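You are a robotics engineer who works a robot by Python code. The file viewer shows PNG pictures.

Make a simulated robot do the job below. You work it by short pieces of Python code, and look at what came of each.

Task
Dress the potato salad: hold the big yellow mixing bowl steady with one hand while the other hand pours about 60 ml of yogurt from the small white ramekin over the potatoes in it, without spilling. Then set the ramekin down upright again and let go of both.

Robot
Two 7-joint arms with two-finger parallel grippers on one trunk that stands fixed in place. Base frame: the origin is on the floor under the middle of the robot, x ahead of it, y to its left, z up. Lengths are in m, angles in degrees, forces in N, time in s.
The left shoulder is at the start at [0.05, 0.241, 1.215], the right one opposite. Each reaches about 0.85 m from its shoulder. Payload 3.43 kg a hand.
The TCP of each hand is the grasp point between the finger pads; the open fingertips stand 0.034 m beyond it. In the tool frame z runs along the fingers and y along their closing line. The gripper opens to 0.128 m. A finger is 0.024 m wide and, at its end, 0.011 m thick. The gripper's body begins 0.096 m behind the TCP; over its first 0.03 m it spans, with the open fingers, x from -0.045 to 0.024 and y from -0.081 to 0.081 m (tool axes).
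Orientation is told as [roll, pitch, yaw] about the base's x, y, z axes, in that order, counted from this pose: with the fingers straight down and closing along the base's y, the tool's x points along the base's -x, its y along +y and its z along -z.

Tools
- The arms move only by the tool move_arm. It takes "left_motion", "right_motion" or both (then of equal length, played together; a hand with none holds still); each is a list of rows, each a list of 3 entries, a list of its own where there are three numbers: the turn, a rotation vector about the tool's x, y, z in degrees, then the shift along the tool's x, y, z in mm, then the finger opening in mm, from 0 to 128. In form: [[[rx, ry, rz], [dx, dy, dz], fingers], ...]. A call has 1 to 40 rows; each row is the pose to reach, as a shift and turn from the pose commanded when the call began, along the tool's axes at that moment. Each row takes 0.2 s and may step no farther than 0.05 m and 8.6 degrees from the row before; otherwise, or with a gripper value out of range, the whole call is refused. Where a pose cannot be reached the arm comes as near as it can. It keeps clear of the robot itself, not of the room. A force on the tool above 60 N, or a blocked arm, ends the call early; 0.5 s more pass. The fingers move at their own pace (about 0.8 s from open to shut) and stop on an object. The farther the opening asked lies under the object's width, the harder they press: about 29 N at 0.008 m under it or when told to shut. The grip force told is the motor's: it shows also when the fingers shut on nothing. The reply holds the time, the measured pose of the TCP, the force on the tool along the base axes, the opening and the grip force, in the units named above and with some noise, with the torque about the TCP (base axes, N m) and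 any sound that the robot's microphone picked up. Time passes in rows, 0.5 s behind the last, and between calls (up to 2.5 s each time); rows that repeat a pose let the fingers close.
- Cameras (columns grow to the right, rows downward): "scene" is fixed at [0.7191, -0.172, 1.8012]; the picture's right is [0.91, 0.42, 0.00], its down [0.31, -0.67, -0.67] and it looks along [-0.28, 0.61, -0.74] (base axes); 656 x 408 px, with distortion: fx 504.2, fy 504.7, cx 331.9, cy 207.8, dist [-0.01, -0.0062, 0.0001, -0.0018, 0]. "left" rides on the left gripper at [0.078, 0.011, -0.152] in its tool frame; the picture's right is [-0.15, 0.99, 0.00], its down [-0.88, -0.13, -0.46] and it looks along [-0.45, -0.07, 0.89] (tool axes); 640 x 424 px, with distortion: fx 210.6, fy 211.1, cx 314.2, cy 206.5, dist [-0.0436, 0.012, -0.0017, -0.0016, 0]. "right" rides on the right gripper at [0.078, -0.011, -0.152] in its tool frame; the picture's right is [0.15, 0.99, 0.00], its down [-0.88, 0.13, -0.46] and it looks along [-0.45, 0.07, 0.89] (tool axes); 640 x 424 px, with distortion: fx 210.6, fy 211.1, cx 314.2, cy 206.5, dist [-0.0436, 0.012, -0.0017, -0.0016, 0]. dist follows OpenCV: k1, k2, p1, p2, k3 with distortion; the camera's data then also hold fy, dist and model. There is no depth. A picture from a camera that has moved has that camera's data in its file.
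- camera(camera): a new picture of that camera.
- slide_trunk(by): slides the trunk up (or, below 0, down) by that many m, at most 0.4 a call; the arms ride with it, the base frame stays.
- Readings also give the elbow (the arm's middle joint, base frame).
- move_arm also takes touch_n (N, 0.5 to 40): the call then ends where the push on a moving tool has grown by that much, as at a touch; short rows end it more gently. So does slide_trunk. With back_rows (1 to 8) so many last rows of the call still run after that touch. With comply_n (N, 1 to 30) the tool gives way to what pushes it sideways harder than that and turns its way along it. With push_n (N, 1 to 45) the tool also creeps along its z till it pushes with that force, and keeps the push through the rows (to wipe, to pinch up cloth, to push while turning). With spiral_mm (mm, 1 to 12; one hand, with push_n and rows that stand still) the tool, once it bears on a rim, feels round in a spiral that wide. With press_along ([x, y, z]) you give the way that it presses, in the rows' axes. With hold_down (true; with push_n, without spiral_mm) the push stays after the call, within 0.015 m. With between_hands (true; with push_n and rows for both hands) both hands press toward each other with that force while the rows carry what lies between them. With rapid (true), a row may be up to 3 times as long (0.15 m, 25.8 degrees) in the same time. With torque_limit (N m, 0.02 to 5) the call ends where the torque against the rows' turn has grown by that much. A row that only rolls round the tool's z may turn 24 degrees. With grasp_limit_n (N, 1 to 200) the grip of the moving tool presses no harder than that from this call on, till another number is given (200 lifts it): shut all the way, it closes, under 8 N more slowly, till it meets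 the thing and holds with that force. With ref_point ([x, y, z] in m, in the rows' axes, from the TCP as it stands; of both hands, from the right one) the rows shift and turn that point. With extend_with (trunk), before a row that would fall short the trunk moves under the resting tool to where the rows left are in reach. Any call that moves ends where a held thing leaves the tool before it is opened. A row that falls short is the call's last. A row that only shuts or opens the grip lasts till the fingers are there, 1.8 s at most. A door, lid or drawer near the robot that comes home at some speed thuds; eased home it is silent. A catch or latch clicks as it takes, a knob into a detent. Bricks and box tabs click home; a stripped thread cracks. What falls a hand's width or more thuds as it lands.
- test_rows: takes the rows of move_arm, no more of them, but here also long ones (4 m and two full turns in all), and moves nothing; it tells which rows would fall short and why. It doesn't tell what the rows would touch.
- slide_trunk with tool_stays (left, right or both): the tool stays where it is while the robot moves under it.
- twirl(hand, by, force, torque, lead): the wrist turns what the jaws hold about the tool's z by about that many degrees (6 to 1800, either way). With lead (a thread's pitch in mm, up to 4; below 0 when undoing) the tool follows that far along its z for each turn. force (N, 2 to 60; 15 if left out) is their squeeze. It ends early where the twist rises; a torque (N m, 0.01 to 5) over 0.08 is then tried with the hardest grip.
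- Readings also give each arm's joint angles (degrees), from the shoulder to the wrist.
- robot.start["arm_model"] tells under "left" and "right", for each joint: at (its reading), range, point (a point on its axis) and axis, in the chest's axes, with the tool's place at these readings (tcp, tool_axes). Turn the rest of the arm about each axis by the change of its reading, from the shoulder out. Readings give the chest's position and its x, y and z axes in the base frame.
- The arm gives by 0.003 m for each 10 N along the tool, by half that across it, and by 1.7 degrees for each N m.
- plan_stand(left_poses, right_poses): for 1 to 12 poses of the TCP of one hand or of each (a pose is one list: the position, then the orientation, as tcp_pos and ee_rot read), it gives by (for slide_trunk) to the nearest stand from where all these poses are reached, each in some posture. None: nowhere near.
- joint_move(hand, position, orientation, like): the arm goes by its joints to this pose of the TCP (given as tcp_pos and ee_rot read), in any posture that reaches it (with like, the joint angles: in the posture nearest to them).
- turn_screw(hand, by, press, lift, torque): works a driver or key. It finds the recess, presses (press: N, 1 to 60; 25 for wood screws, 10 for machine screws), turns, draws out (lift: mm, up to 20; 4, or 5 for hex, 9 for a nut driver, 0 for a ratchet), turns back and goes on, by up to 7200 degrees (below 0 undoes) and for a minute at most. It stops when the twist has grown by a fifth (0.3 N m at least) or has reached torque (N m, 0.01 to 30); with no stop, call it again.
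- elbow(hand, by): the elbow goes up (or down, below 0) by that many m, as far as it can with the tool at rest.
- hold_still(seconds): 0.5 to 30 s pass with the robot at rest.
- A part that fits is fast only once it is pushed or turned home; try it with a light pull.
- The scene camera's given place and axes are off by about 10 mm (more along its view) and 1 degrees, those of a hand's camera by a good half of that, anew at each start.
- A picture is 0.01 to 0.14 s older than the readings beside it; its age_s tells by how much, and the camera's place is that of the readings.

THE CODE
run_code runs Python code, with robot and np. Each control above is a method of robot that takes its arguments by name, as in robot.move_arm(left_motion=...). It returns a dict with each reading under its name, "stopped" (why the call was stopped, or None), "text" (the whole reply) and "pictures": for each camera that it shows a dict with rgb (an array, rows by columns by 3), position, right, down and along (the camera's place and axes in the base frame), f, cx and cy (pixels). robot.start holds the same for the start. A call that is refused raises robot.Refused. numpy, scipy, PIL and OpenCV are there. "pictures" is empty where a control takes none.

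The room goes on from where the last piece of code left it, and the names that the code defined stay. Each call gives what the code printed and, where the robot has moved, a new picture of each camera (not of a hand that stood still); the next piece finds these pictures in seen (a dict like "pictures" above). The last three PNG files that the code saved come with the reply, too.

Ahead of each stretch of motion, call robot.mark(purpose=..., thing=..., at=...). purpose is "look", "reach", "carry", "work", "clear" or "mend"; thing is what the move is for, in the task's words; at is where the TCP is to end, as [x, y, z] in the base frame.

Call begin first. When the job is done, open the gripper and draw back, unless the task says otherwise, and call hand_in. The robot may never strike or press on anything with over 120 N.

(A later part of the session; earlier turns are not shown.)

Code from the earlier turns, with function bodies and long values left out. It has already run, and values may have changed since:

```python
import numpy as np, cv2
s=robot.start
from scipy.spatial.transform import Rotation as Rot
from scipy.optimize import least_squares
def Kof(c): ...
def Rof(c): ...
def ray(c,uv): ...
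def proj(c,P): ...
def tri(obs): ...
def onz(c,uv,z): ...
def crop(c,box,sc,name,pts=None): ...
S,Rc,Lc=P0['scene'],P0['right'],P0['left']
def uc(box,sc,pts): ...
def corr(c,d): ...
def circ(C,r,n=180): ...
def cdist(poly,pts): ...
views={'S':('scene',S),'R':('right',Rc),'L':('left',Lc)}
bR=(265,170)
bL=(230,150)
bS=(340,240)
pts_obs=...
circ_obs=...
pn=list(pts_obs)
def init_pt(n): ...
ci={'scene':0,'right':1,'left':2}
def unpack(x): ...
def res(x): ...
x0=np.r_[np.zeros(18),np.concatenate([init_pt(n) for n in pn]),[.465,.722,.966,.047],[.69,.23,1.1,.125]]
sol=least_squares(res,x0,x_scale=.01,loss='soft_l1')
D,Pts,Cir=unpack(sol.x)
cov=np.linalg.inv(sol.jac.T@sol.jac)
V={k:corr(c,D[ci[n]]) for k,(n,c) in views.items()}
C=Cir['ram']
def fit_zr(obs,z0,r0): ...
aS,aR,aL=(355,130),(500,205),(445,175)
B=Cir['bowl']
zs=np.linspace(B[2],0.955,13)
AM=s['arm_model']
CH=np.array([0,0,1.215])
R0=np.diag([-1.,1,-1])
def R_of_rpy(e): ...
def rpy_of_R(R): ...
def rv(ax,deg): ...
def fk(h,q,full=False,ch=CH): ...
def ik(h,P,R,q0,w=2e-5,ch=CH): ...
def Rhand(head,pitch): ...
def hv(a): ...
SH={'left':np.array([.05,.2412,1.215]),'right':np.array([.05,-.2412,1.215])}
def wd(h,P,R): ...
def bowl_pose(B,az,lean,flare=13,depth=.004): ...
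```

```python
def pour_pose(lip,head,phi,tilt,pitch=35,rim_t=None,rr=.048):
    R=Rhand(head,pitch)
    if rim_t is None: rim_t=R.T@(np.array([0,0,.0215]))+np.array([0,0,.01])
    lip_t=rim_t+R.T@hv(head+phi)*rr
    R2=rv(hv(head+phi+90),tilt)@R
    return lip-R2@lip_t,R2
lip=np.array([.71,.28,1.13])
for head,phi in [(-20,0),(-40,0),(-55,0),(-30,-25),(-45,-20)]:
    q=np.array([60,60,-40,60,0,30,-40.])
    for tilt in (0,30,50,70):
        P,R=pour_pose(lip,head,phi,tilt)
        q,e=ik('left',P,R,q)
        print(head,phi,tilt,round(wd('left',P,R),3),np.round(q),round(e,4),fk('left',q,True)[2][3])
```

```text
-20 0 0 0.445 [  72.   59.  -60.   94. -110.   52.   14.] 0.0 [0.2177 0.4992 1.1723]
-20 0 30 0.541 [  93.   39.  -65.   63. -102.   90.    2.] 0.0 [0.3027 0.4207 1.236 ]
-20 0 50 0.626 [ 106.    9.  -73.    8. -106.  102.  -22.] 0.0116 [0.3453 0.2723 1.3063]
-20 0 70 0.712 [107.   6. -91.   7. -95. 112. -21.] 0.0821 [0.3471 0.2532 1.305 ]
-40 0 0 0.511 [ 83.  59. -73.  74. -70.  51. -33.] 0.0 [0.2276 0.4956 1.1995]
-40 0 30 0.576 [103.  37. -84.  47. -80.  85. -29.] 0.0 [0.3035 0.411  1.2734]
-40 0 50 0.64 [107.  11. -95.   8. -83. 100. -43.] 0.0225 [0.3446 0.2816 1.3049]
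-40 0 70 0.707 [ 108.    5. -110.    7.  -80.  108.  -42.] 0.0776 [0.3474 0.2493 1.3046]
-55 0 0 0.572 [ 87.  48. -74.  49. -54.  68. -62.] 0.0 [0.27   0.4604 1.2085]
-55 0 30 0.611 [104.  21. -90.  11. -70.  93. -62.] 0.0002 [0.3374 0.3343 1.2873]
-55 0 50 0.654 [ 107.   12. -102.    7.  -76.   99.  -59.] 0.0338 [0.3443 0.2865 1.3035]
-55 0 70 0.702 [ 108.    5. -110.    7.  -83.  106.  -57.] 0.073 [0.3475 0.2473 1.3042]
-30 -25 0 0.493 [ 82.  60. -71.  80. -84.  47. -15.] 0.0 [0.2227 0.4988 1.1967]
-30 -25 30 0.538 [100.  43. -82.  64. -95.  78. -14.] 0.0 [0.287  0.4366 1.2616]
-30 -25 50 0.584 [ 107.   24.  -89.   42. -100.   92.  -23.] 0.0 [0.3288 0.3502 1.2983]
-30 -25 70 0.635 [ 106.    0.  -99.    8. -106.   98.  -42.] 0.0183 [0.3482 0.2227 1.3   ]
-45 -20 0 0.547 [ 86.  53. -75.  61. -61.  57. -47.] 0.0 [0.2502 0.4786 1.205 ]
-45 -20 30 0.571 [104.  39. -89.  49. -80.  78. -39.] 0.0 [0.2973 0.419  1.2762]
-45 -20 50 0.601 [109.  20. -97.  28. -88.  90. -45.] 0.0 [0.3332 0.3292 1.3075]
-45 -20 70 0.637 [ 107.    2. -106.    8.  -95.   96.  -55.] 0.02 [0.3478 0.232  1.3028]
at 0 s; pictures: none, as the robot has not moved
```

```python
lip=np.array([.70,.285,1.12])
for head,phi in [(-10,-35),(-20,-35),(-30,-35)]:
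    q=np.array([60,60,-40,60,0,30,-40.])
    for tilt in (0,30,50,70,85):
        P,R=pour_pose(lip,head,phi,tilt,pitch=25)
        q,e=ik('left',P,R,q)
        body=np.array([[x,y,z] for x in (-.045,.024) for y in (-.1,.1) for z in (-.096,-.16)])@R.T+P
        print(head,phi,tilt,round(wd('left',P,R),3),np.round(q),round(e,4),body[body[:,2].argmin()],body[body[:,1].argmin()])
cmd={h:(np.array(s[h+'_tcp_pos']),R_of_rpy(s[h+'_ee_rot'])) for h in ('left','right')}
def rows_of(h,poses):
    p0,r0=cmd[h];out=[]
    for P,R,g in poses:
        out.append([np.degrees(Rot.from_matrix(r0.T@R).as_rotvec()).tolist(),(1000*r0.T@(P-p0)).tolist(),float(g)])
    return out
def steps(h,poses):
    L=[cmd[h]]+[(p,r) for p,r,g in poses]
    return max(np.linalg.norm(a[0]-b[0]) for a,b in zip(L,L[1:])),max(np.degrees(Rot.from_matrix(a[1].T@b[1]).magnitude()) for a,b in zip(L,L[1:]))
def ease(n,a=.2):
    t=(np.arange(n)+.5)/n;v=np.minimum(1,np.minimum(t,1-t)/a);v=np.sin(v*np.pi/2);u=np.cumsum(v);return u/u[-1]
def ss(u,a=0,b=1): u=np.clip((u-a)/(b-a),0,1);return u*u*(3-2*u)
def bez(cp,u):
    cp=[np.array(c,float) for c in cp]
    while len(cp)>1: cp=[a*(1-u)+b*u for a,b in zip(cp,cp[1:])]
    return cp[0]
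HL,PL=15,25
RgL=Rhand(HL,PL);PgL=np.array([C[0],C[1],.940])-.012*RgL[:,2]
preL=PgL-.10*RgL[:,2]+np.array([0,0,.02])
PgR,RgR=bowl_pose(B,-90,55)
preR=PgR-.05*RgR[:,2]+rv([1,0,0],13)@np.array([0,0,.05])
print(preL,preR)
N=32
pl=[(bez([cmd['left'][0],[.28,.40,1.35],[.33,.62,1.15],preL],u),Rhand(180+(180+HL)*u,90-(90-PL)*ss(u,.3,1)),128) for u in ease(N)]
pr=[(bez([cmd['right'][0],[.42,.03,1.27],[.58,.08,1.23],preR],u),rv([1,0,0],13*ss(u,.2,1))@Rhand(180-180*u,90-55*ss(u,.3,1)),128-(128-50)*ss(u,.4,.95)) for u in ease(N)]
print(steps('left',pl),steps('right',pr))
for h,pp in (('left',pl),('right',pr)):
    q=np.array(s[h+'_joint angles'])
    for i,(P,R,g) in enumerate(pp):
        q,e=ik(h,P,R,q)
        if i%3==1: print(h,i,P,np.round(q),round(e,4),fk(h,q,True)[2][3],round(wd(h,P,R),3))
t=robot.test_rows(left_motion=rows_of('left',pl),right_motion=rows_of('right',pr));print(t['text'])
```

```text
-10 -35 0 0.413 [  80.   66.  -79.  102.   45.  -37. -133.] 0.0 [0.5701 0.4374 1.1025] [0.5641 0.2354 1.165 ]
-10 -35 30 0.461 [  96.   52.  -82.   89.   64.  -72. -160.] 0.0 [0.5372 0.2386 1.1473] [0.5427 0.2097 1.2367]
-10 -35 50 0.517 [ 105.   37.  -91.   72.   70.  -87. -172.] 0.0 [0.5473 0.2285 1.1738] [0.5734 0.179  1.2495]
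-10 -35 70 0.58 [ 121.   20. -125.   63.   90.  -85. -172.] 0.041 [0.6224 0.1771 1.1928] [0.6054 0.147  1.2467]
-10 -35 85 0.626 [ 120.   12. -130.   61.   90.  -92. -172.] 0.0826 [0.6352 0.1643 1.1847] [0.6278 0.1246 1.2344]
-20 -35 0 0.443 [  58.   63.  -50.   95. -111.   37.    9.] 0.0 [0.5985 0.4577 1.1025] [0.5575 0.2597 1.165 ]
-20 -35 30 0.474 [  81.   51.  -59.   86. -117.   75.    1.] 0.0 [0.5316 0.2676 1.1473] [0.5751 0.2346 1.1895]
-20 -35 50 0.516 [  92.   38.  -67.   72. -121.   92.   -8.] 0.0 [0.5398 0.2558 1.1738] [0.5569 0.2026 1.2495]
-20 -35 70 0.565 [ 100.   22.  -76.   52. -126.  101.  -20.] 0.0 [0.6048 0.1922 1.1928] [0.5828 0.1656 1.2467]
-20 -35 85 0.603 [ 102.    5.  -84.   26. -131.  102.  -33.] 0.0 [0.6152 0.1773 1.1847] [0.601  0.1396 1.2344]
-30 -35 0 0.48 [ 74.  65. -70.  84. -76.  32. -23.] 0.0 [0.63   0.4726 1.1025] [0.5553 0.2849 1.165 ]
-30 -35 30 0.494 [ 94.  54. -79.  80. -99.  63. -13.] 0.0 [0.5312 0.2971 1.1473] [0.5683 0.257  1.1895]
-30 -35 50 0.52 [ 102.   42.  -85.   71. -105.   79.  -17.] 0.0 [0.5372 0.2841 1.1738] [0.5448 0.2287 1.2495]
-30 -35 70 0.554 [ 107.   27.  -93.   57. -111.   91.  -24.] 0.0 [0.5902 0.2101 1.1928] [0.5639 0.1877 1.2467]
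-30 -35 85 0.582 [ 107.   14.  -99.   43. -115.   96.  -32.] 0.0 [0.5978 0.1937 1.1847] [0.5773 0.159  1.2344]
[0.3699 0.7013 1.0073] [0.6804 0.1151 1.146 ]
(np.float64(0.02476020380934899), np.float64(8.746311959231802)) (np.float64(0.015994236395452614), np.float64(8.328984449335216))
left 1 [0.1778 0.2603 1.3603] [  22.  141.   34.  105.  -17.  115. -136.] 0.0 [-0.028   0.4256  1.4525] 0.403
left 4 [0.2025 0.2981 1.3525] [  23.  141.   26.  104.  -23.  114. -129.] 0.0 [-0.028   0.4309  1.4483] 0.407
left 7 [0.2323 0.3518 1.3319] [  23.  140.   14.  103.  -31.  111. -119.] 0.0 [-0.027   0.4382  1.4426] 0.412
left 10 [0.2588 0.408  1.3013] [  23.  139.    3.  101.  -38.  106. -108.] 0.0 [-0.0224  0.4448  1.4382] 0.419
left 13 [0.2824 0.4646 1.2628] [ 20. 136.  -8.  95. -40. 102. -98.] 0.0 [-0.0061  0.4603  1.428 ] 0.443
left 16 [0.3032 0.5199 1.2181] [ 20. 128. -20.  85. -37.  97. -90.] 0.0 [0.0053 0.4888 1.3973] 0.477
left 19 [0.3216 0.5723 1.1694] [ 28. 121. -37.  78. -31.  87. -83.] 0.0 [-0.0058  0.5133  1.3542] 0.5
left 22 [0.3381 0.62   1.1185] [ 42. 119. -61.  79. -18.  68. -83.] 0.0 [-0.0335  0.5201  1.3234] 0.497
left 25 [0.3531 0.6614 1.0675] [ 56. 120. -83.  86.  -4.  43. -89.] 0.0 [-0.0614  0.5202  1.2941] 0.472
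left 28 [0.3652 0.6913 1.0241] [ 71. 119. -99.  94.   5.  18. -96.] 0.0 [-0.0774  0.5217  1.255 ] 0.444
left 31 [0.3699 0.7013 1.0073] [  78.  118. -105.   97.    7.    7.  -97.] 0.0 [-0.0788  0.5231  1.2363] 0.434
right 1 [0.3069 0.0484 1.2865] [132.   2. -79.  80. -49. 107. -89.] 0.0 [ 0.2795 -0.2343  1.4244] 0.494
right 4 [0.3371 0.0456 1.2815] [132.   2. -84.  76. -50. 106. -81.] 0.0 [ 0.2802 -0.2342  1.4236] 0.506
right 7 [0.3794 0.0455 1.2734] [131.   1. -89.  69. -51. 105. -69.] 0.0 [ 0.2827 -0.2248  1.4203] 0.527
right 10 [0.4233 0.0492 1.2633] [130.  -2. -95.  59. -51. 104. -58.] 0.0 [ 0.2879 -0.2079  1.4121] 0.55
right 13 [0.4679 0.0559 1.2511] [126.  -3. -98.  51. -50. 100. -46.] 0.0 [ 0.3    -0.2029  1.3955] 0.568
right 16 [0.5124 0.0651 1.2366] [122.   2. -99.  53. -49.  87. -30.] 0.0 [ 0.314  -0.2308  1.3786] 0.565
right 19 [0.5559 0.076  1.2196] [ 120.   10. -101.   65.  -52.   65.  -11.] 0.0 [ 0.3193 -0.2758  1.3661] 0.536
right 22 [0.5976 0.088  1.2   ] [ 123.   12. -112.   77.  -62.   38.   19.] 0.0 [ 0.3118 -0.2889  1.3753] 0.502
right 25 [0.6369 0.1003 1.1776] [ 134.   -3. -136.   80.  -82.   18.   73.] 0.0 [ 0.2813 -0.2086  1.4199] 0.494
right 28 [0.6685 0.111  1.1556] [ 132.  -18. -143.   69.  -86.   27.   98.] 0.0 [ 0.2781 -0.1359  1.3979] 0.526
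right 31 [0.6804 0.1151 1.146 ] [ 127.  -21. -143.   60.  -81.   35.   96.] 0.0 [ 0.2861 -0.117   1.3744] 0.549
left hand would fall short: row 28 (row 28: joint 7 at its end (1 is at the shoulder); short by 0.013 m and 235.0 degrees; another posture of the arm reaches the last pose; with extend_with the robot looks for a place from which the rows are in reach)
right hand would fall short: row 30 (row 30: the arm is stretched; short by 0.007 m and 266.0 degrees; another posture of the arm reaches the last pose; with extend_with the robot looks for a place from which the rows are in reach)
at 0 s; pictures: scene
```

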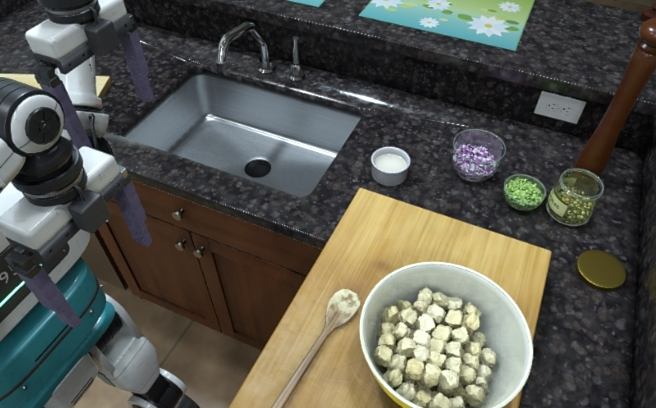

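```python
def rows_of(h,poses):
    p0,r0=cmd[h];out=[];prev=np.zeros(3)
    for P,R,g in poses:
        v=np.degrees(Rot.from_matrix(r0.T@R).as_rotvec());n=np.linalg.norm(v)
        if n>1e-6:
            v2=v*(n-360)/n
            if np.linalg.norm(v2-prev)<np.linalg.norm(v-prev): v=v2
        prev=v
        out.append([v.tolist(),(1000*r0.T@(P-p0)).tolist(),float(g)])
    return out
HL,PL=3,28
RgL=Rhand(HL,PL);PgL=np.array([C[0],C[1],.940])-.012*RgL[:,2]
preL=PgL-.09*RgL[:,2]+np.array([0,0,.02])
PgR,RgR=bowl_pose(B,-90,56)
preR=PgR-.05*RgR[:,2]+rv([1,0,0],13)@np.array([0,0,.05])
N=35
pl=[(bez([cmd['left'][0],[.28,.40,1.35],[.32,.68,1.14],preL],u),Rhand(180+(180+HL)*u,90-(90-PL)*ss(u,.25,1)),128) for u in ease(N,.16)]
pr=[(bez([cmd['right'][0],[.44,.03,1.27],[.61,.09,1.23],preR],u),rv([1,0,0],13*ss(u,.2,1))@Rhand(180-180*u,90-56*ss(u,.25,1)),128-(128-50)*ss(u,.4,.95)) for u in ease(N,.16)]
print(steps('left',pl),steps('right',pr))
for h,pp in (('left',pl),('right',pr)):
    r=np.array([x[0] for x in rows_of(h,pp)]);print(np.linalg.norm(np.diff(r,axis=0),axis=1).max())
    q=np.array(s[h+'_joint angles'])
    for i,(P,R,g) in enumerate(pp):
        q,e=ik(h,P,R,q)
        if i%4==2: print(h,i,P,np.round(q),round(e,4),fk(h,q,True)[2][3],round(wd(h,P,R),3))
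lip=np.array([.70,.30,1.12])
extraL=[(PgL,RgL,128),(PgL+[0,0,.1],RgL,100)]+[(*pour_pose(lip+[0,0,dz],-35,-30,t,pitch=PL),100) for t,dz in ((0,.05),(30,0),(60,0),(80,0))]
t=robot.test_rows(left_motion=rows_of('left',pl[2::2]+extraL),right_motion=rows_of('right',pr[2::2]+[(PgR,RgR,50)]*6));print(t['text'])
```

```text
(np.float64(0.023534388966406177), np.float64(7.138591471183793)) (np.float64(0.014620454887369669), np.float64(7.263060147058309))
7.545016369954488
left 2 [0.1843 0.27   1.3589] [  22.  141.   32.  105.  -19.  115. -135.] 0.0 [-0.0277  0.4274  1.4512] 0.404
left 6 [0.2192 0.3323 1.3415] [  23.  139.   20.  103.  -28.  114. -125.] 0.0 [-0.0266  0.4395  1.4415] 0.41
left 10 [0.2509 0.4052 1.308 ] [  24.  136.    6.  101.  -38.  110. -115.] 0.0 [-0.0221  0.4534  1.4301] 0.42
left 14 [0.2783 0.4806 1.2627] [  20.  131.   -7.   91.  -42.  106. -106.] 0.0 [-0.0005  0.4753  1.4129] 0.457
left 18 [0.3025 0.5538 1.209 ] [ 17. 122. -18.  74. -39. 103. -98.] 0.0 [0.0224 0.508  1.3718] 0.51
left 22 [0.3246 0.6199 1.1506] [ 24. 111. -33.  60. -32.  96. -92.] 0.0 [0.0251 0.5345 1.3143] 0.548
left 26 [0.3458 0.6742 1.0911] [ 38. 109. -62.  59. -12.  76. -93.] 0.0 [0.006  0.5402 1.287 ] 0.55
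left 30 [0.3668 0.7115 1.0347] [  49.  111.  -85.   71.   10.   47. -100.] 0.0 [-0.0166  0.5384  1.2761] 0.519
left 34 [0.378  0.7229 1.0079] [  54.  111.  -92.   79.   18.   30. -105.] 0.0 [-0.0248  0.5381  1.2679] 0.495
7.544715929471341
right 2 [0.3169 0.0475 1.2853] [132.   2. -80.  78. -50. 106. -87.] 0.0 [ 0.28   -0.2344  1.4238] 0.498
right 6 [0.3697 0.0457 1.2772] [131.   1. -87.  70. -51. 106. -76.] 0.0 [ 0.283  -0.2266  1.42  ] 0.523
right 10 [0.4264 0.0498 1.266 ] [129.  -3. -94.  57. -52. 105. -63.] 0.0 [ 0.2895 -0.204   1.4095] 0.555
right 14 [0.4824 0.0585 1.252 ] [124.  -5. -97.  45. -51. 100. -50.] 0.0 [ 0.3049 -0.196   1.3869] 0.578
right 18 [0.536  0.0703 1.2347] [120.   2. -98.  50. -49.  84. -31.] 0.0 [ 0.3213 -0.2337  1.3663] 0.57
right 22 [0.5855 0.0838 1.214 ] [ 118.   12. -102.   67.  -55.   55.   -5.] 0.0 [ 0.3243 -0.2837  1.3546] 0.532
right 26 [0.6292 0.0976 1.1895] [ 127.    7. -123.   78.  -72.   25.   42.] 0.0 [ 0.3054 -0.2606  1.3909] 0.5
right 30 [0.665  0.1099 1.1614] [ 132.  -14. -142.   72.  -93.   24.   99.] 0.0 [ 0.2809 -0.154   1.4038] 0.516
right 34 [0.6799 0.1153 1.1453] [ 127.  -21. -141.   61.  -86.   36.   99.] 0.0 [ 0.2886 -0.1201  1.3729] 0.547
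every row is in reach
at 0 s; pictures: scene
```

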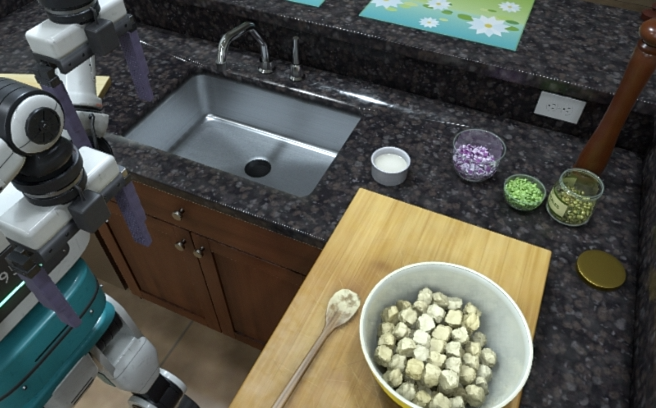

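```python
def go(left=None,right=None,**kw):
    a={}
    if left is not None: a['left_motion']=rows_of('left',left)
    if right is not None: a['right_motion']=rows_of('right',right)
    r=robot.move_arm(**a,**kw)
    for h,pp in (('left',left),('right',right)):
        if pp is not None:
            cmd[h]=(np.array(pp[-1][0]),pp[-1][1]) if r['stopped'] is None else (np.array(r[h+'_tcp_pos']),R_of_rpy(r[h+'_ee_rot']))
    print(r['text'])
    for h in cmd: print(h,'err mm',1000*(np.array(r[h+'_tcp_pos'])-cmd[h][0]),'deg',np.degrees(Rot.from_matrix(R_of_rpy(r[h+'_ee_rot'])@cmd[h][1].T).as_rotvec()))
    return r
robot.mark(purpose='reach',thing='small white ramekin and big yellow mixing bowl',at=preL.tolist())
r1=go(pl,pr)
```

```text
clock: 8.5
left_tcp_pos: [0.3785, 0.7225, 1.0061]
left_ee_rot: [-0.1, 61.9, -177.0]
left_wrist_force: [-0.6, 0.4, 0.5]
left_torque: [0.0, 0.04, 0.02]
left_gripper_width: 0.1281
left_finger_force: 0.1
left_joint angles: [58.8, 110.8, -93.6, 79.4, 13.0, 29.5, -101.0]
left_elbow: [-0.0283, 0.5372, 1.2605]
right_tcp_pos: [0.6799, 0.1158, 1.1451]
right_ee_rot: [-22.7, 53.7, 161.4]
right_wrist_force: [-0.4, -0.8, 0.5]
right_torque: [-0.04, -0.03, 0.02]
right_gripper_width: 0.0514
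right_finger_force: 0.1
right_joint angles: [114.1, -10.7, -116.8, 60.8, -110.8, 51.7, 95.6]
right_elbow: [0.3285, -0.167, 1.3299]
left joints allow a turn about the tool's z of: [120.0, -300.0]
right joints allow a turn about the tool's z of: [80.0, -150.0]
trunk travel left (down, up): [-0.386, 0.015]
chest position: [-0.0002, -0.0003, 1.2147]
chest axes: [[1.0, 0.0, -0.0001], [0.0, 1.0, 0.0], [0.0001, 0.0, 1.0]]
left err mm [ 0.532  -0.3659 -1.7861] deg [0.0417 0.1023 0.0883]
right err mm [-0.0466  0.4948 -0.2275] deg [0.2065 0.1212 0.0586]
at 8 s; pictures: scene, right, left
```

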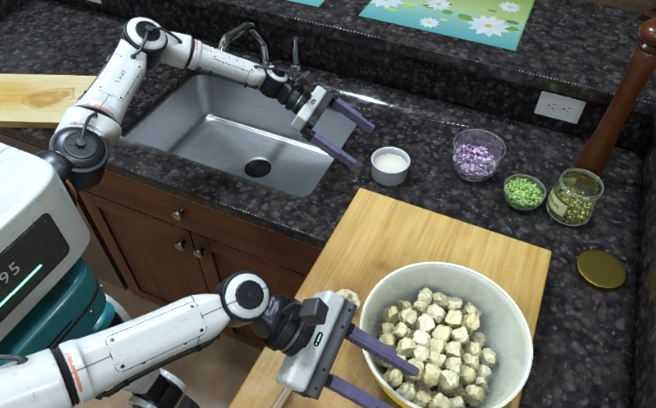

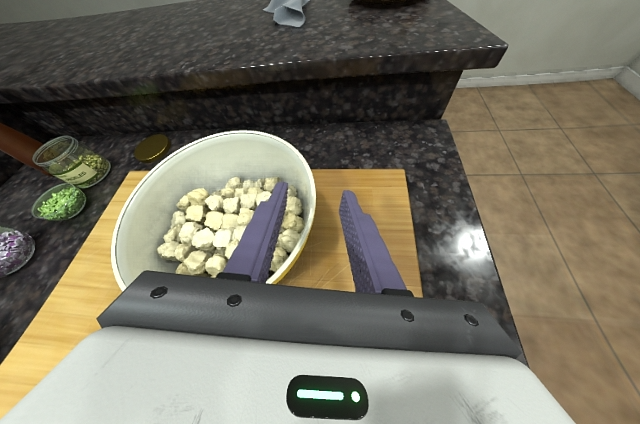

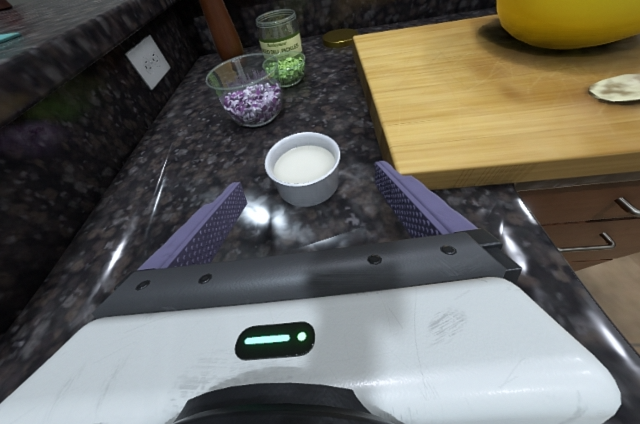

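```python
P1=dict(seen)
views.update({'S1':('scene',P1['scene']),'R1':('right',P1['right']),'L1':('left',P1['left'])})
V={k:corr(c,D[ci[n]]) for k,(n,c) in views.items()}
crop(P1['left'],(220,110,420,230),7,'a.png',np.r_[proj(V['L1'],circ(C[:3],C[3],60)),proj(V['L1'],Pts['bcNL'])])
crop(P1['right'],(100,115,420,305),5,'b.png',np.r_[proj(V['R1'],circ(B[:3],B[3],90)),proj(V['R1'],Pts['bcFL'])])
def tips(r,h):
    P=np.array(r[h+'_tcp_pos']);R=R_of_rpy(r[h+'_ee_rot']);w=r[h+'_gripper_width']/2
    return np.array([[x,sg*(w+t),.034] for x in (-.012,.012) for sg in (-1,1) for t in (0,.011)])@R.T+P
crop(P1['scene'],(300,90,420,200),9,'c.png',proj(V['S1'],tips(r1,'left')))
print(proj(V['L1'],tips(r1,'left')),proj(V['R1'],tips(r1,'right')))
```

```text
[[252.0459 205.8701]
 [241.5811 207.2472]
 [379.9749 189.0182]
 [391.2812 187.5272]
 [245.1519 183.767 ]
 [234.1683 185.3222]
 [379.91   165.0997]
 [391.8411 163.4835]] [[286.4585 206.9514]
 [275.1776 205.4865]
 [338.2308 213.6376]
 [349.0636 215.029 ]
 [288.6547 183.9702]
 [276.7602 182.356 ]
 [343.1787 191.4113]
 [354.5685 192.9744]]
at 8 s; pictures: a.png, b.png, c.png
```

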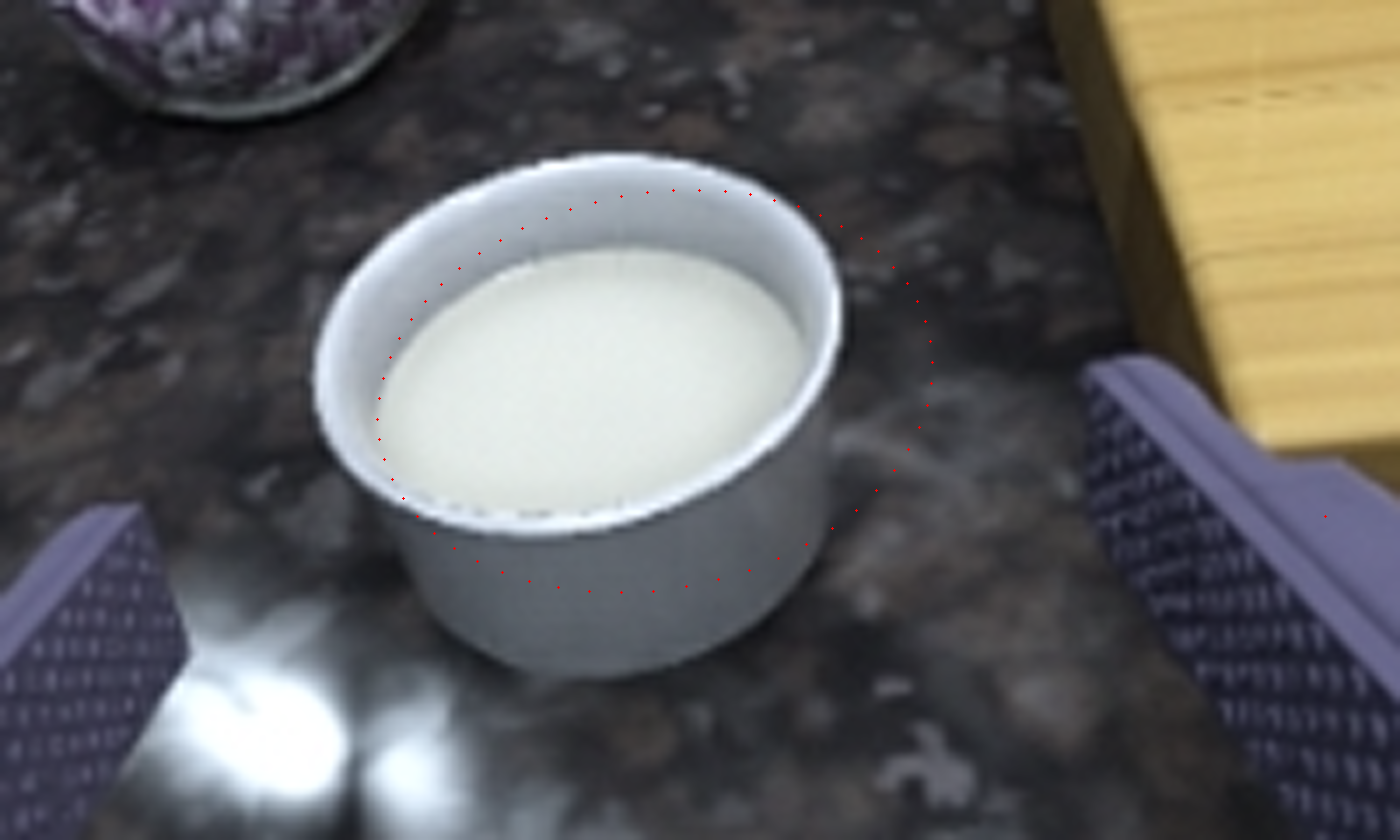

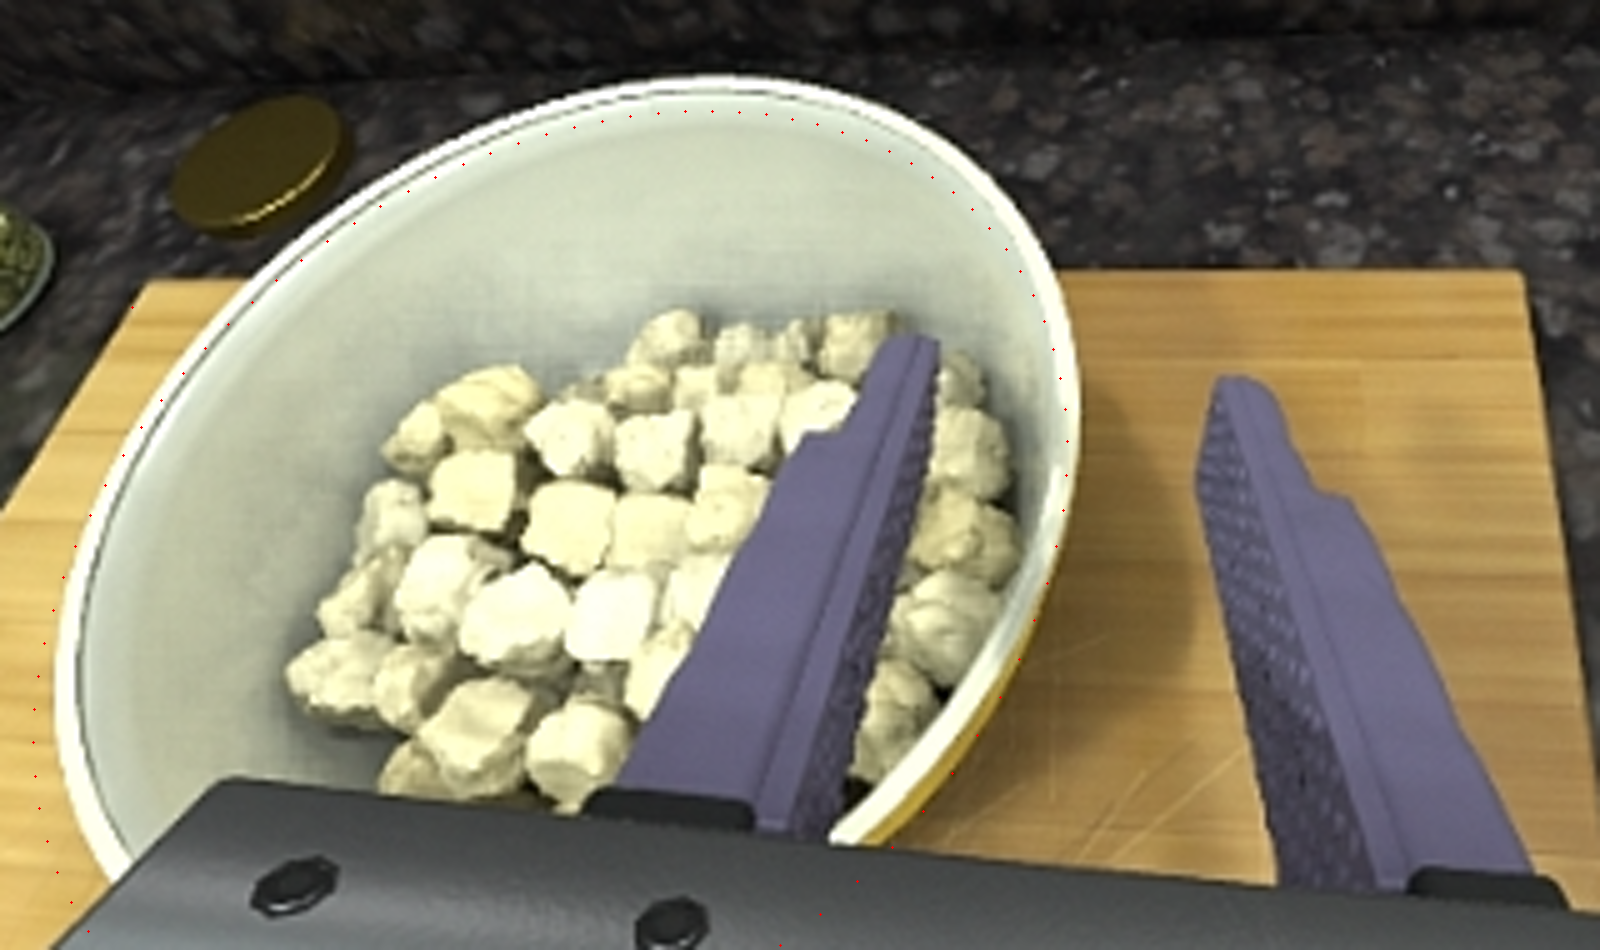

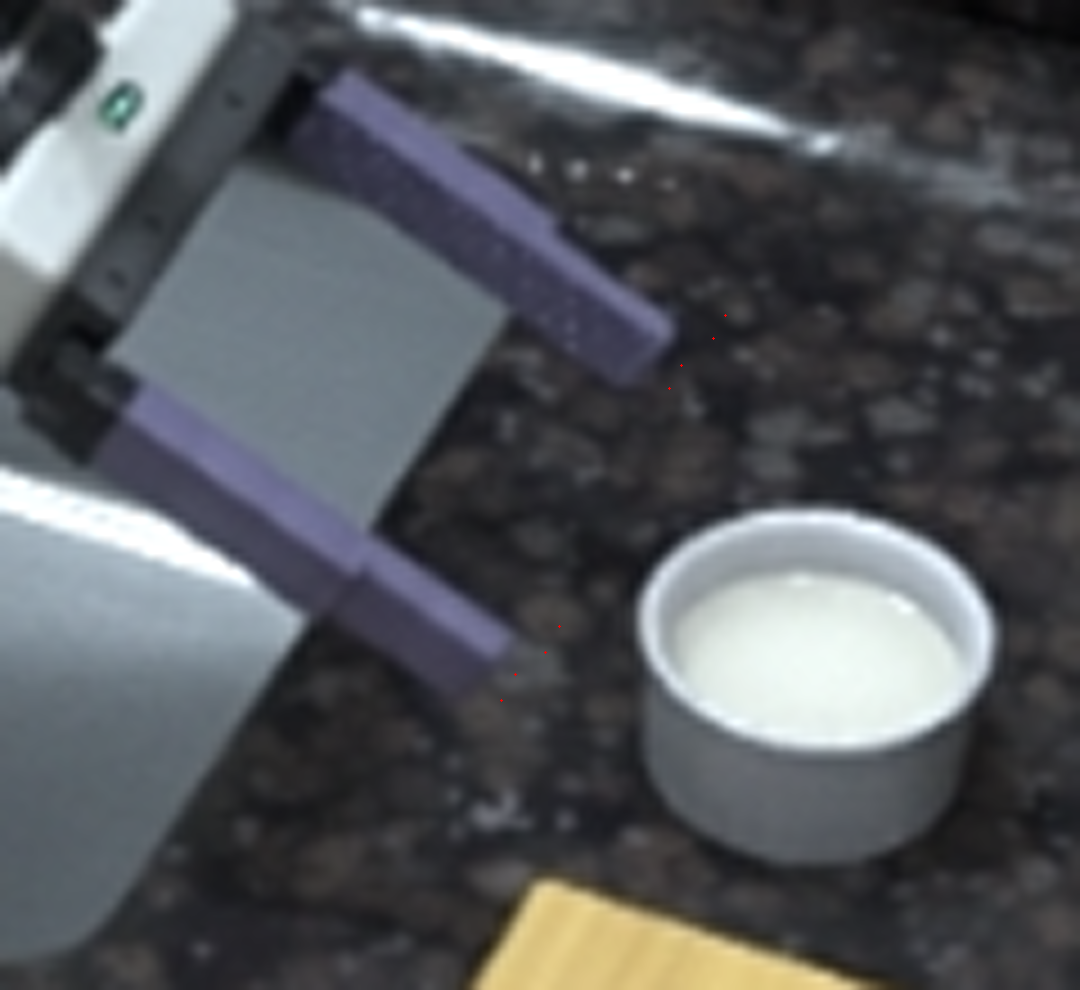

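```python
a1,b1,c1=(220,110),(100,115),(300,90)
circ_obs['ram'].append(('L1',uc(a1,7,[(313,385),(335,305),(400,232),(500,175),(620,152),(740,174),(815,230),(843,305),(822,385),(750,465),(650,515),(540,534),(430,519),(345,463)])))
circ_obs['bowl'].append(('R1',uc(b1,5,[(108,878),(68,780),(55,690),(72,560),(135,420),(250,280),(400,166),(560,97),(720,73),(860,98),(980,170),(1060,285),(1081,410),(1058,560),(995,685),(930,770),(865,840)])))
pts_obs['bcFL']+= [('R1',uc(b1,5,[(148,281)])[0]),('L1',(353,35))]
pts_obs['bcFR']=[('R1',uc(b1,5,[(1521,269)])[0])]
pts_obs['outlet'].append(('L1',(147.5,62)))
pts_obs['lid']=[('S',(601.3,268.3)),('R1',uc(b1,5,[(258,162)])[0])]
def tp(r,h,x,sg,t):
    P=np.array(r[h+'_tcp_pos']);R=R_of_rpy(r[h+'_ee_rot']);w=r[h+'_gripper_width']/2
    return P+R@np.array([x,sg*(w+t),.034])
known=[('L1',tp(r1,'left',.012,-1,0),uc(a1,7,[(139,503)])[0],1.),('L1',tp(r1,'left',-.012,-1,0),uc(a1,7,[(190,655)])[0],1.),
       ('L1',tp(r1,'left',.012,1,0),uc(a1,7,[(1081,367)])[0],1.),('L1',tp(r1,'left',-.012,1,0),uc(a1,7,[(1084,520)])[0],1.5),
       ('R1',tp(r1,'right',.012,-1,0),uc(b1,5,[(939,340)])[0],1.),('R1',tp(r1,'right',.012,1,0),uc(b1,5,[(1218,375)])[0],1.),('R1',tp(r1,'right',-.012,1,0),uc(b1,5,[(1194,482)])[0],1.),
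       ('S1',tp(r1,'left',.012,-1,0),uc(c1,9,[(668,345)])[0],.6),('S1',tp(r1,'left',-.012,-1,0),uc(c1,9,[(625,390)])[0],.6),
       ('S1',tp(r1,'left',.012,1,0),uc(c1,9,[(514,635)])[0],.6),('S1',tp(r1,'left',-.012,1,.011),uc(c1,9,[(456,700)])[0],.6),
       ('S1',tp(r1,'right',.012,-1,.005),np.array([417.5,371.5]),1.5),
       ('S',tp(s,'left',0,1,.005),np.array([147.5,99.5]),2.),('S',tp(s,'right',0,1,.005),np.array([144.5,243]),2.),('S',tp(s,'right',0,-1,.005),np.array([73,323]),2.)]
Pts['bcFR']=np.array([.88,-.02,.95]);Pts['lid']=np.array([.99,.64,.92])
pn=list(pts_obs)
def res(x):
    d,P,Cc=unpack(x);r=[]
    V={k:corr(c,d[ci[n]]) for k,(n,c) in views.items()}
    r+=list(d[0,:3]/np.radians(.7))+list(d[0,3:]/np.array([.007,.007,.012]))
    for i in (1,2): r+=list(d[i,:3]/np.radians(.45))+list(d[i,3:]/np.array([.004,.004,.006]))
    for n in pn:
        for v,uv in pts_obs[n]: r+=list((proj(V[v],P[n])[0]-uv)/.5)
    for v,p,uv,sg in known: r+=list((proj(V[v],p)[0]-uv)/sg)
    for n in circ_obs:
        for v,uv in circ_obs[n]: r+=list(cdist(proj(V[v],circ(Cc[n][:3],Cc[n][3])),uv)/.5)
    r+=[(P['bcNL'][2]-P[k][2])/.0005 for k in ('bcNR','bcFL','bcFR')]+[np.dot(P['bcNL']-P['bcNR'],P['bcNL']-P['bcFL'])/.0005]+list((P['bcNL']+P['bcFR']-P['bcNR']-P['bcFL'])[:2]/.001)
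    return np.array(r)
def BA():
    global D,Pts,Cir,V,sol,C,B
    x0=np.r_[D.ravel(),np.concatenate([Pts[n] for n in pn]),np.concatenate([Cir[n] for n in circ_obs])]
    sol=least_squares(res,x0,x_scale=.01,loss='soft_l1')
    D,Pts,Cir=unpack(sol.x);C=Cir['ram'];B=Cir['bowl']
    V={k:corr(c,D[ci[n]]) for k,(n,c) in views.items()}
    print(sol.cost,np.degrees(D[:,:3]),D[:,3:]);print({k:Pts[k] for k in Pts if k[0] in 'bl'});print(Cir)
    cov=np.linalg.inv(sol.jac.T@sol.jac);print(np.sqrt(np.diag(cov))[-8:]);print(np.round(res(sol.x),1))
BA()
print('bottom',fit_zr([('S',uc(aS,12,[(200,520),(240,600),(320,650),(420,673),(520,660),(600,605),(627,550)])),('R',uc(aR,12,[(140,385),(175,295),(260,210),(350,170),(420,167)])),('L1',uc(a1,7,[(440,615),(510,662),(600,678),(700,655),(780,600),(825,535)]))],.912,.045))
print('liquid',fit_zr([('L1',uc(a1,7,[(378,430),(390,365),(440,308),(520,265),(620,247),(720,261),(780,300),(805,345)]))],.945,.043))
for nm,a,b in [('p1',(610,555),(570,525)),('p2',(515,492),(515,610)),('p3',(450,765),(790,560)),('p4',(400,900),(950,620)),('p5',(685,460),(475,485)),('p6',(600,965),(965,540))]:
    print(nm,tri([(V['S'],uc(bS,6,[a])[0]),(V['R1'],uc(b1,5,[b])[0])]))
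```

```text
36.72406363361624 [[-0.0559  0.8036  0.0983]
 [ 0.051  -0.2737  0.5028]
 [-0.3879 -0.0102  0.0807]] [[ 0.0003 -0.0066 -0.0164]
 [ 0.0013 -0.0056 -0.0012]
 [ 0.0055  0.0066 -0.0022]]
{'bcNL': array([0.4424, 0.6232, 0.9529]), 'bcNR': array([ 0.4359, -0.0225,  0.9529]), 'bcFL': array([0.8912, 0.6189, 0.9531]), 'bcFR': array([ 0.8845, -0.0269,  0.9529]), 'lid': array([1.0069, 0.6486, 0.9174])}
{'ram': array([0.4792, 0.7364, 0.9623, 0.049 ]), 'bowl': array([0.7313, 0.2658, 1.0744, 0.1396])}
[0.0007 0.0006 0.0008 0.0002 0.001  0.0008 0.0013 0.0005]
[-0.1  1.1  0.1  0.  -0.9 -1.4  0.1 -0.6  1.1  0.3 -1.4 -0.2 -0.9 -0.   0.2  1.4  1.6 -0.4 -0.4  0.   0.6  1.5  0.5  0.7 -1.4 -0.7 -1.   0.2  0.3 -1.  -0.1
  0.9 -0.  -0.1  0.   0.1  0.1  0.3 -0.2 -0.3  0.   0.  -0.  -0.  -0.2 -0.9  0.4  1.   0.1  0.4 -0.2 -0.4  0.1 -1.3 -1.3 -0.5  1.  -0.9  0.5 -0.4 -0.6  0.7
  0.9  0.3  0.9 -0.8 -0.3 -0.2 -0.7 -0.2  0.5  0.4  1.3 -0.1 -1.3 -0.1  0.1 -0.3 -0.3 -0.1 -0.  -0.3 -0.  -0.1  0.1 -0.   1.  -0.2  0.9  0.1 -0.3 -0.1 -0.1
  1.2  1.  -0.9 -0.5 -0.8 -0.4 -0.  -0.7 -0.2 -0.6  0.4  0.2 -0.9  0.4  0.8  0.6  0.2 -0.5 -1.5 -0.9 -1.3 -0.4 -1.9  1.   0.1  0.   0.6  0.7  0.1  0.4 -0.1
  0.2  0.2  0.1  0.3  0.4 -0.1  0.   0.6  0.9 -0.1  0.   0.1  0.5  0.6  0.5  0.1  0.1 -0.5 -0.2  0.6  1.   0.1 -0.1 -0.2  0.4  0.   0.2 -0.3 -1.1 -1.3 -0.2
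  0.4  0.3 -0.2 -0.4 -0.7 -0.3 -0.2 -0.1  0.2 -0.1 -0.2 -0.3  0.   0.3  0.3  0.  -0.7 -0.4 -0.1  1.8  1.7 -0.9 -2.2 -0.7  0.5  0.6  0.3 -0.1  0.1  0.1  0.4
  0.7 -0.2 -0.1 -0.3 -1.6 -0.7  0.6  0.9  0.3  0.6  0.8  0.9 -0.6 -1.4 -0.2 -0.3  1.3  0.2 -0.4  0.6  0.  -0.5  0.1 -0.2 -0.2 -0. ]
bottom (array([0.915 , 0.0452]), array([-0.1, -0.1, -0.1,  0.2,  0.4,  0.4,  0.6, -0.2, -0.5,  0.1,  0.2, -0.1, -0.6, -0.2,  0.3,  0.1, -0.2,  0.1]))
liquid (array([0.9451, 0.0421]), array([-0.4,  0.4,  0.2, -0.2, -0.4,  0.1,  0.3,  0. ]))
p1 (array([0.7276, 0.2888, 1.0279]), [array([ 0. , -0.2]), array([ 0.3, -0. ])])
p2 (array([0.6968, 0.2922, 1.0352]), [array([-0., -0.]), array([ 0.1, -0. ])])
p3 (array([0.7061, 0.1999, 1.0538]), [array([ 0.9, -2.1]), array([2.7, 0.7])])
p4 (array([0.7045, 0.1685, 1.0215]), [array([-0.5,  0.6]), array([-0.8, -0.4])])
p5 (array([0.7395, 0.3255, 1.0305]), [array([0. , 0.2]), array([-0.3,  0. ])])
p6 (array([0.758 , 0.1892, 0.9686]), [array([-3.5,  4.2]), array([-4.4, -2.6])])
at 8 s; pictures: none, as the robot has not moved
```

```python
zs=B[2]-np.arange(0,.061,.01)
for v,uvs in [('S',uc(bS,6,[(190,785),(205,815),(240,875),(300,945),(370,1003)])),('R1',uc(b1,5,[(1050,590),(1030,645),(1000,705),(950,780),(893,845)]))]:
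    for uv in uvs:
        print(v,np.round([1000*np.linalg.norm(onz(V[v],uv,z)[:2]-B[:2]) for z in zs],1))
print('inner rim',[np.linalg.norm(onz(V['R1'],uv,B[2])[:2]-B[:2]) for uv in uc(b1,5,[(833,830),(950,705),(1030,560),(1064,400)])])
PgL=np.array([C[0],C[1],.9425])-.012*RgL[:,2]
PgR,RgR=bowl_pose(B,-90,56,flare=14,depth=.003)
PgR=PgR+np.array([-.003,.0012,0])
print(PgL,PgR,wd('right',PgR,RgR))
from scipy.spatial.transform import Slerp
def slerp(Ra,Rb,u): return Rot.from_rotvec(Rot.from_matrix(Rb@Ra.T).as_rotvec()*u).as_matrix()@Ra
N=10
pl=[(bez([cmd['left'][0],PgL-.07*RgL[:,2]+[0,0,.005],PgL-.04*RgL[:,2],PgL],u),RgL,128) for u in ease(N,.3)]
pr=[(bez([cmd['right'][0],PgR+rv([1,0,0],14)@np.array([-.015,0,.04]),PgR],u),slerp(cmd['right'][1],RgR,u),50-14*ss(u,.3,1)) for u in ease(N,.3)]
print(steps('left',pl),steps('right',pr))
t=robot.test_rows(left_motion=rows_of('left',pl),right_motion=rows_of('right',pr));print(t['text'])
```

```text
S [140.7 137.8 135.  132.2 129.6 127.1 124.7]
S [141.8 138.7 135.7 132.7 129.9 127.1 124.4]
S [144.6 141.1 137.7 134.4 131.1 127.9 124.8]
S [146.9 143.1 139.4 135.7 132.1 128.4 124.8]
S [148.4 144.5 140.6 136.7 132.8 128.9 125. ]
R1 [141.  138.3 135.6 133.  130.6 128.2 125.9]
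R1 [142.2 139.2 136.2 133.3 130.4 127.6 124.9]
R1 [143.2 140.  136.8 133.6 130.5 127.4 124.3]
R1 [144.2 140.9 137.6 134.4 131.1 127.8 124.6]
R1 [144.8 141.6 138.4 135.3 132.1 128.9 125.7]
inner rim [np.float64(0.13357821771012823), np.float64(0.13362363397896312), np.float64(0.13392561435533398), np.float64(0.1350972193130473)]
[0.4686 0.7358 0.9481] [0.7283 0.1307 1.0714] 0.5905416300176702
(np.float64(0.013914041066193693), np.float64(2.7109913600029843e-15)) (np.float64(0.011725328605511709), np.float64(0.12716654751512513))
every row is in reach
at 8 s; pictures: scene
```

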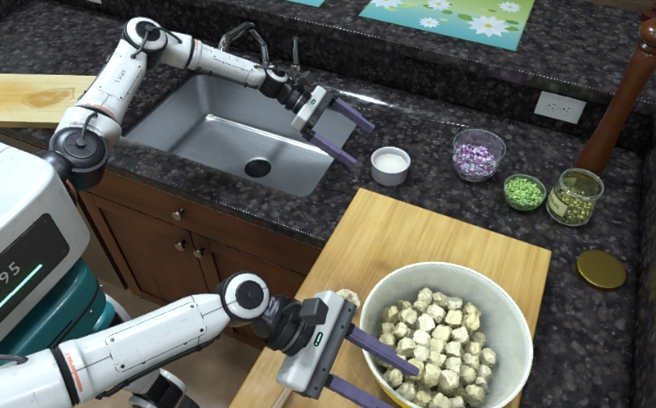

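```python
_,RgR=bowl_pose(B,-90,56,flare=15,depth=.003)
pr=[(bez([cmd['right'][0],PgR+rv([1,0,0],15)@np.array([-.015,0,.04]),PgR],u),slerp(cmd['right'][1],RgR,u),50-16*ss(u,.3,1)) for u in ease(N,.3)]
robot.mark(purpose='reach',thing='small white ramekin and big yellow mixing bowl',at=PgL.tolist())
r2=go(pl,pr)
P2=r2['pictures'];print(P2.keys())
def cc(p,n): return corr(p[n],D[ci[n]])
if 'left' in P2: crop(P2['left'],(210,110,430,270),6,'a.png',proj(cc(P2,'left'),circ(C[:3],C[3],60)))
if 'right' in P2: crop(P2['right'],(200,130,420,300),6,'b.png',proj(cc(P2,'right'),circ(B[:3],B[3],180)))
```

```text
clock: 11.4
left_tcp_pos: [0.4696, 0.7355, 0.947]
left_ee_rot: [0.0, 61.9, -177.0]
left_wrist_force: [0.6, 0.0, 0.5]
left_torque: [-0.01, 0.03, 0.0]
left_gripper_width: 0.1281
left_finger_force: 0.1
left_joint angles: [59.8, 90.5, -96.0, 59.2, 16.2, 29.7, -102.4]
left_elbow: [0.0632, 0.5509, 1.2019]
right_tcp_pos: [0.7291, 0.1304, 1.0718]
right_ee_rot: [-25.8, 53.3, 159.0]
right_wrist_force: [0.5, 0.2, -0.2]
right_torque: [0.03, -0.02, -0.02]
right_gripper_width: 0.0352
right_finger_force: 0.1
right_joint angles: [93.9, -16.9, -105.0, 38.1, -126.5, 47.8, 85.3]
right_elbow: [0.341, -0.1307, 1.2256]
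left joints allow a turn about the tool's z of: [70.0, -270.0]
right joints allow a turn about the tool's z of: [100.0, -50.0]
trunk travel left (down, up): [-0.386, 0.015]
chest position: [-0.0002, -0.0003, 1.2147]
chest axes: [[1.0, 0.0, 0.0], [0.0, 1.0, 0.0001], [0.0, -0.0001, 1.0]]
left err mm [ 1.0116 -0.3466 -1.1337] deg [-0.0052  0.0999 -0.    ]
right err mm [ 0.8251 -0.2897  0.3508] deg [ 0.0765 -0.1306  0.1509]
dict_keys([])
at 11 s; pictures: scene, right, left
```

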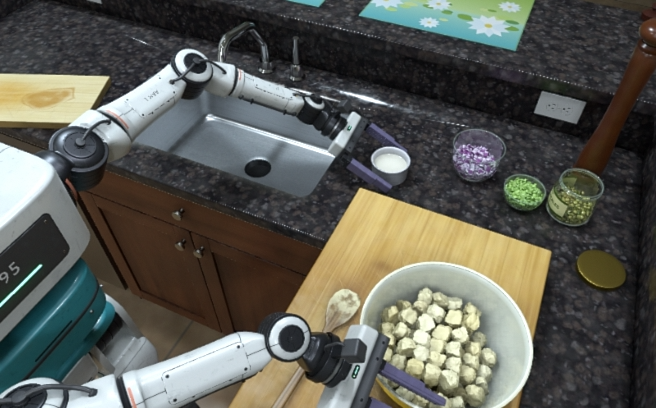

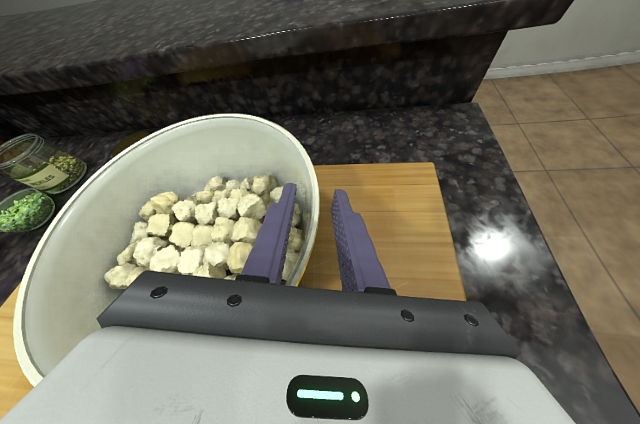

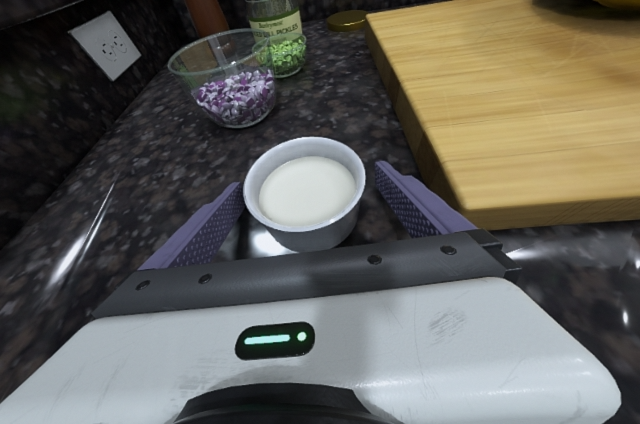

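```python
P2=dict(seen)
crop(P2['left'],(225,120,395,265),8,'a.png',np.r_[proj(cc(P2,'left'),circ(C[:3],C[3],60)),proj(cc(P2,'left'),circ([C[0],C[1],.9451],.0421,60)),proj(cc(P2,'left'),circ([C[0],C[1],.915],.0452,60))])
crop(P2['right'],(200,105,420,300),6,'b.png',proj(cc(P2,'right'),circ(B[:3],B[3],180)))
```

```text
at 11 s; pictures: a.png, b.png
```

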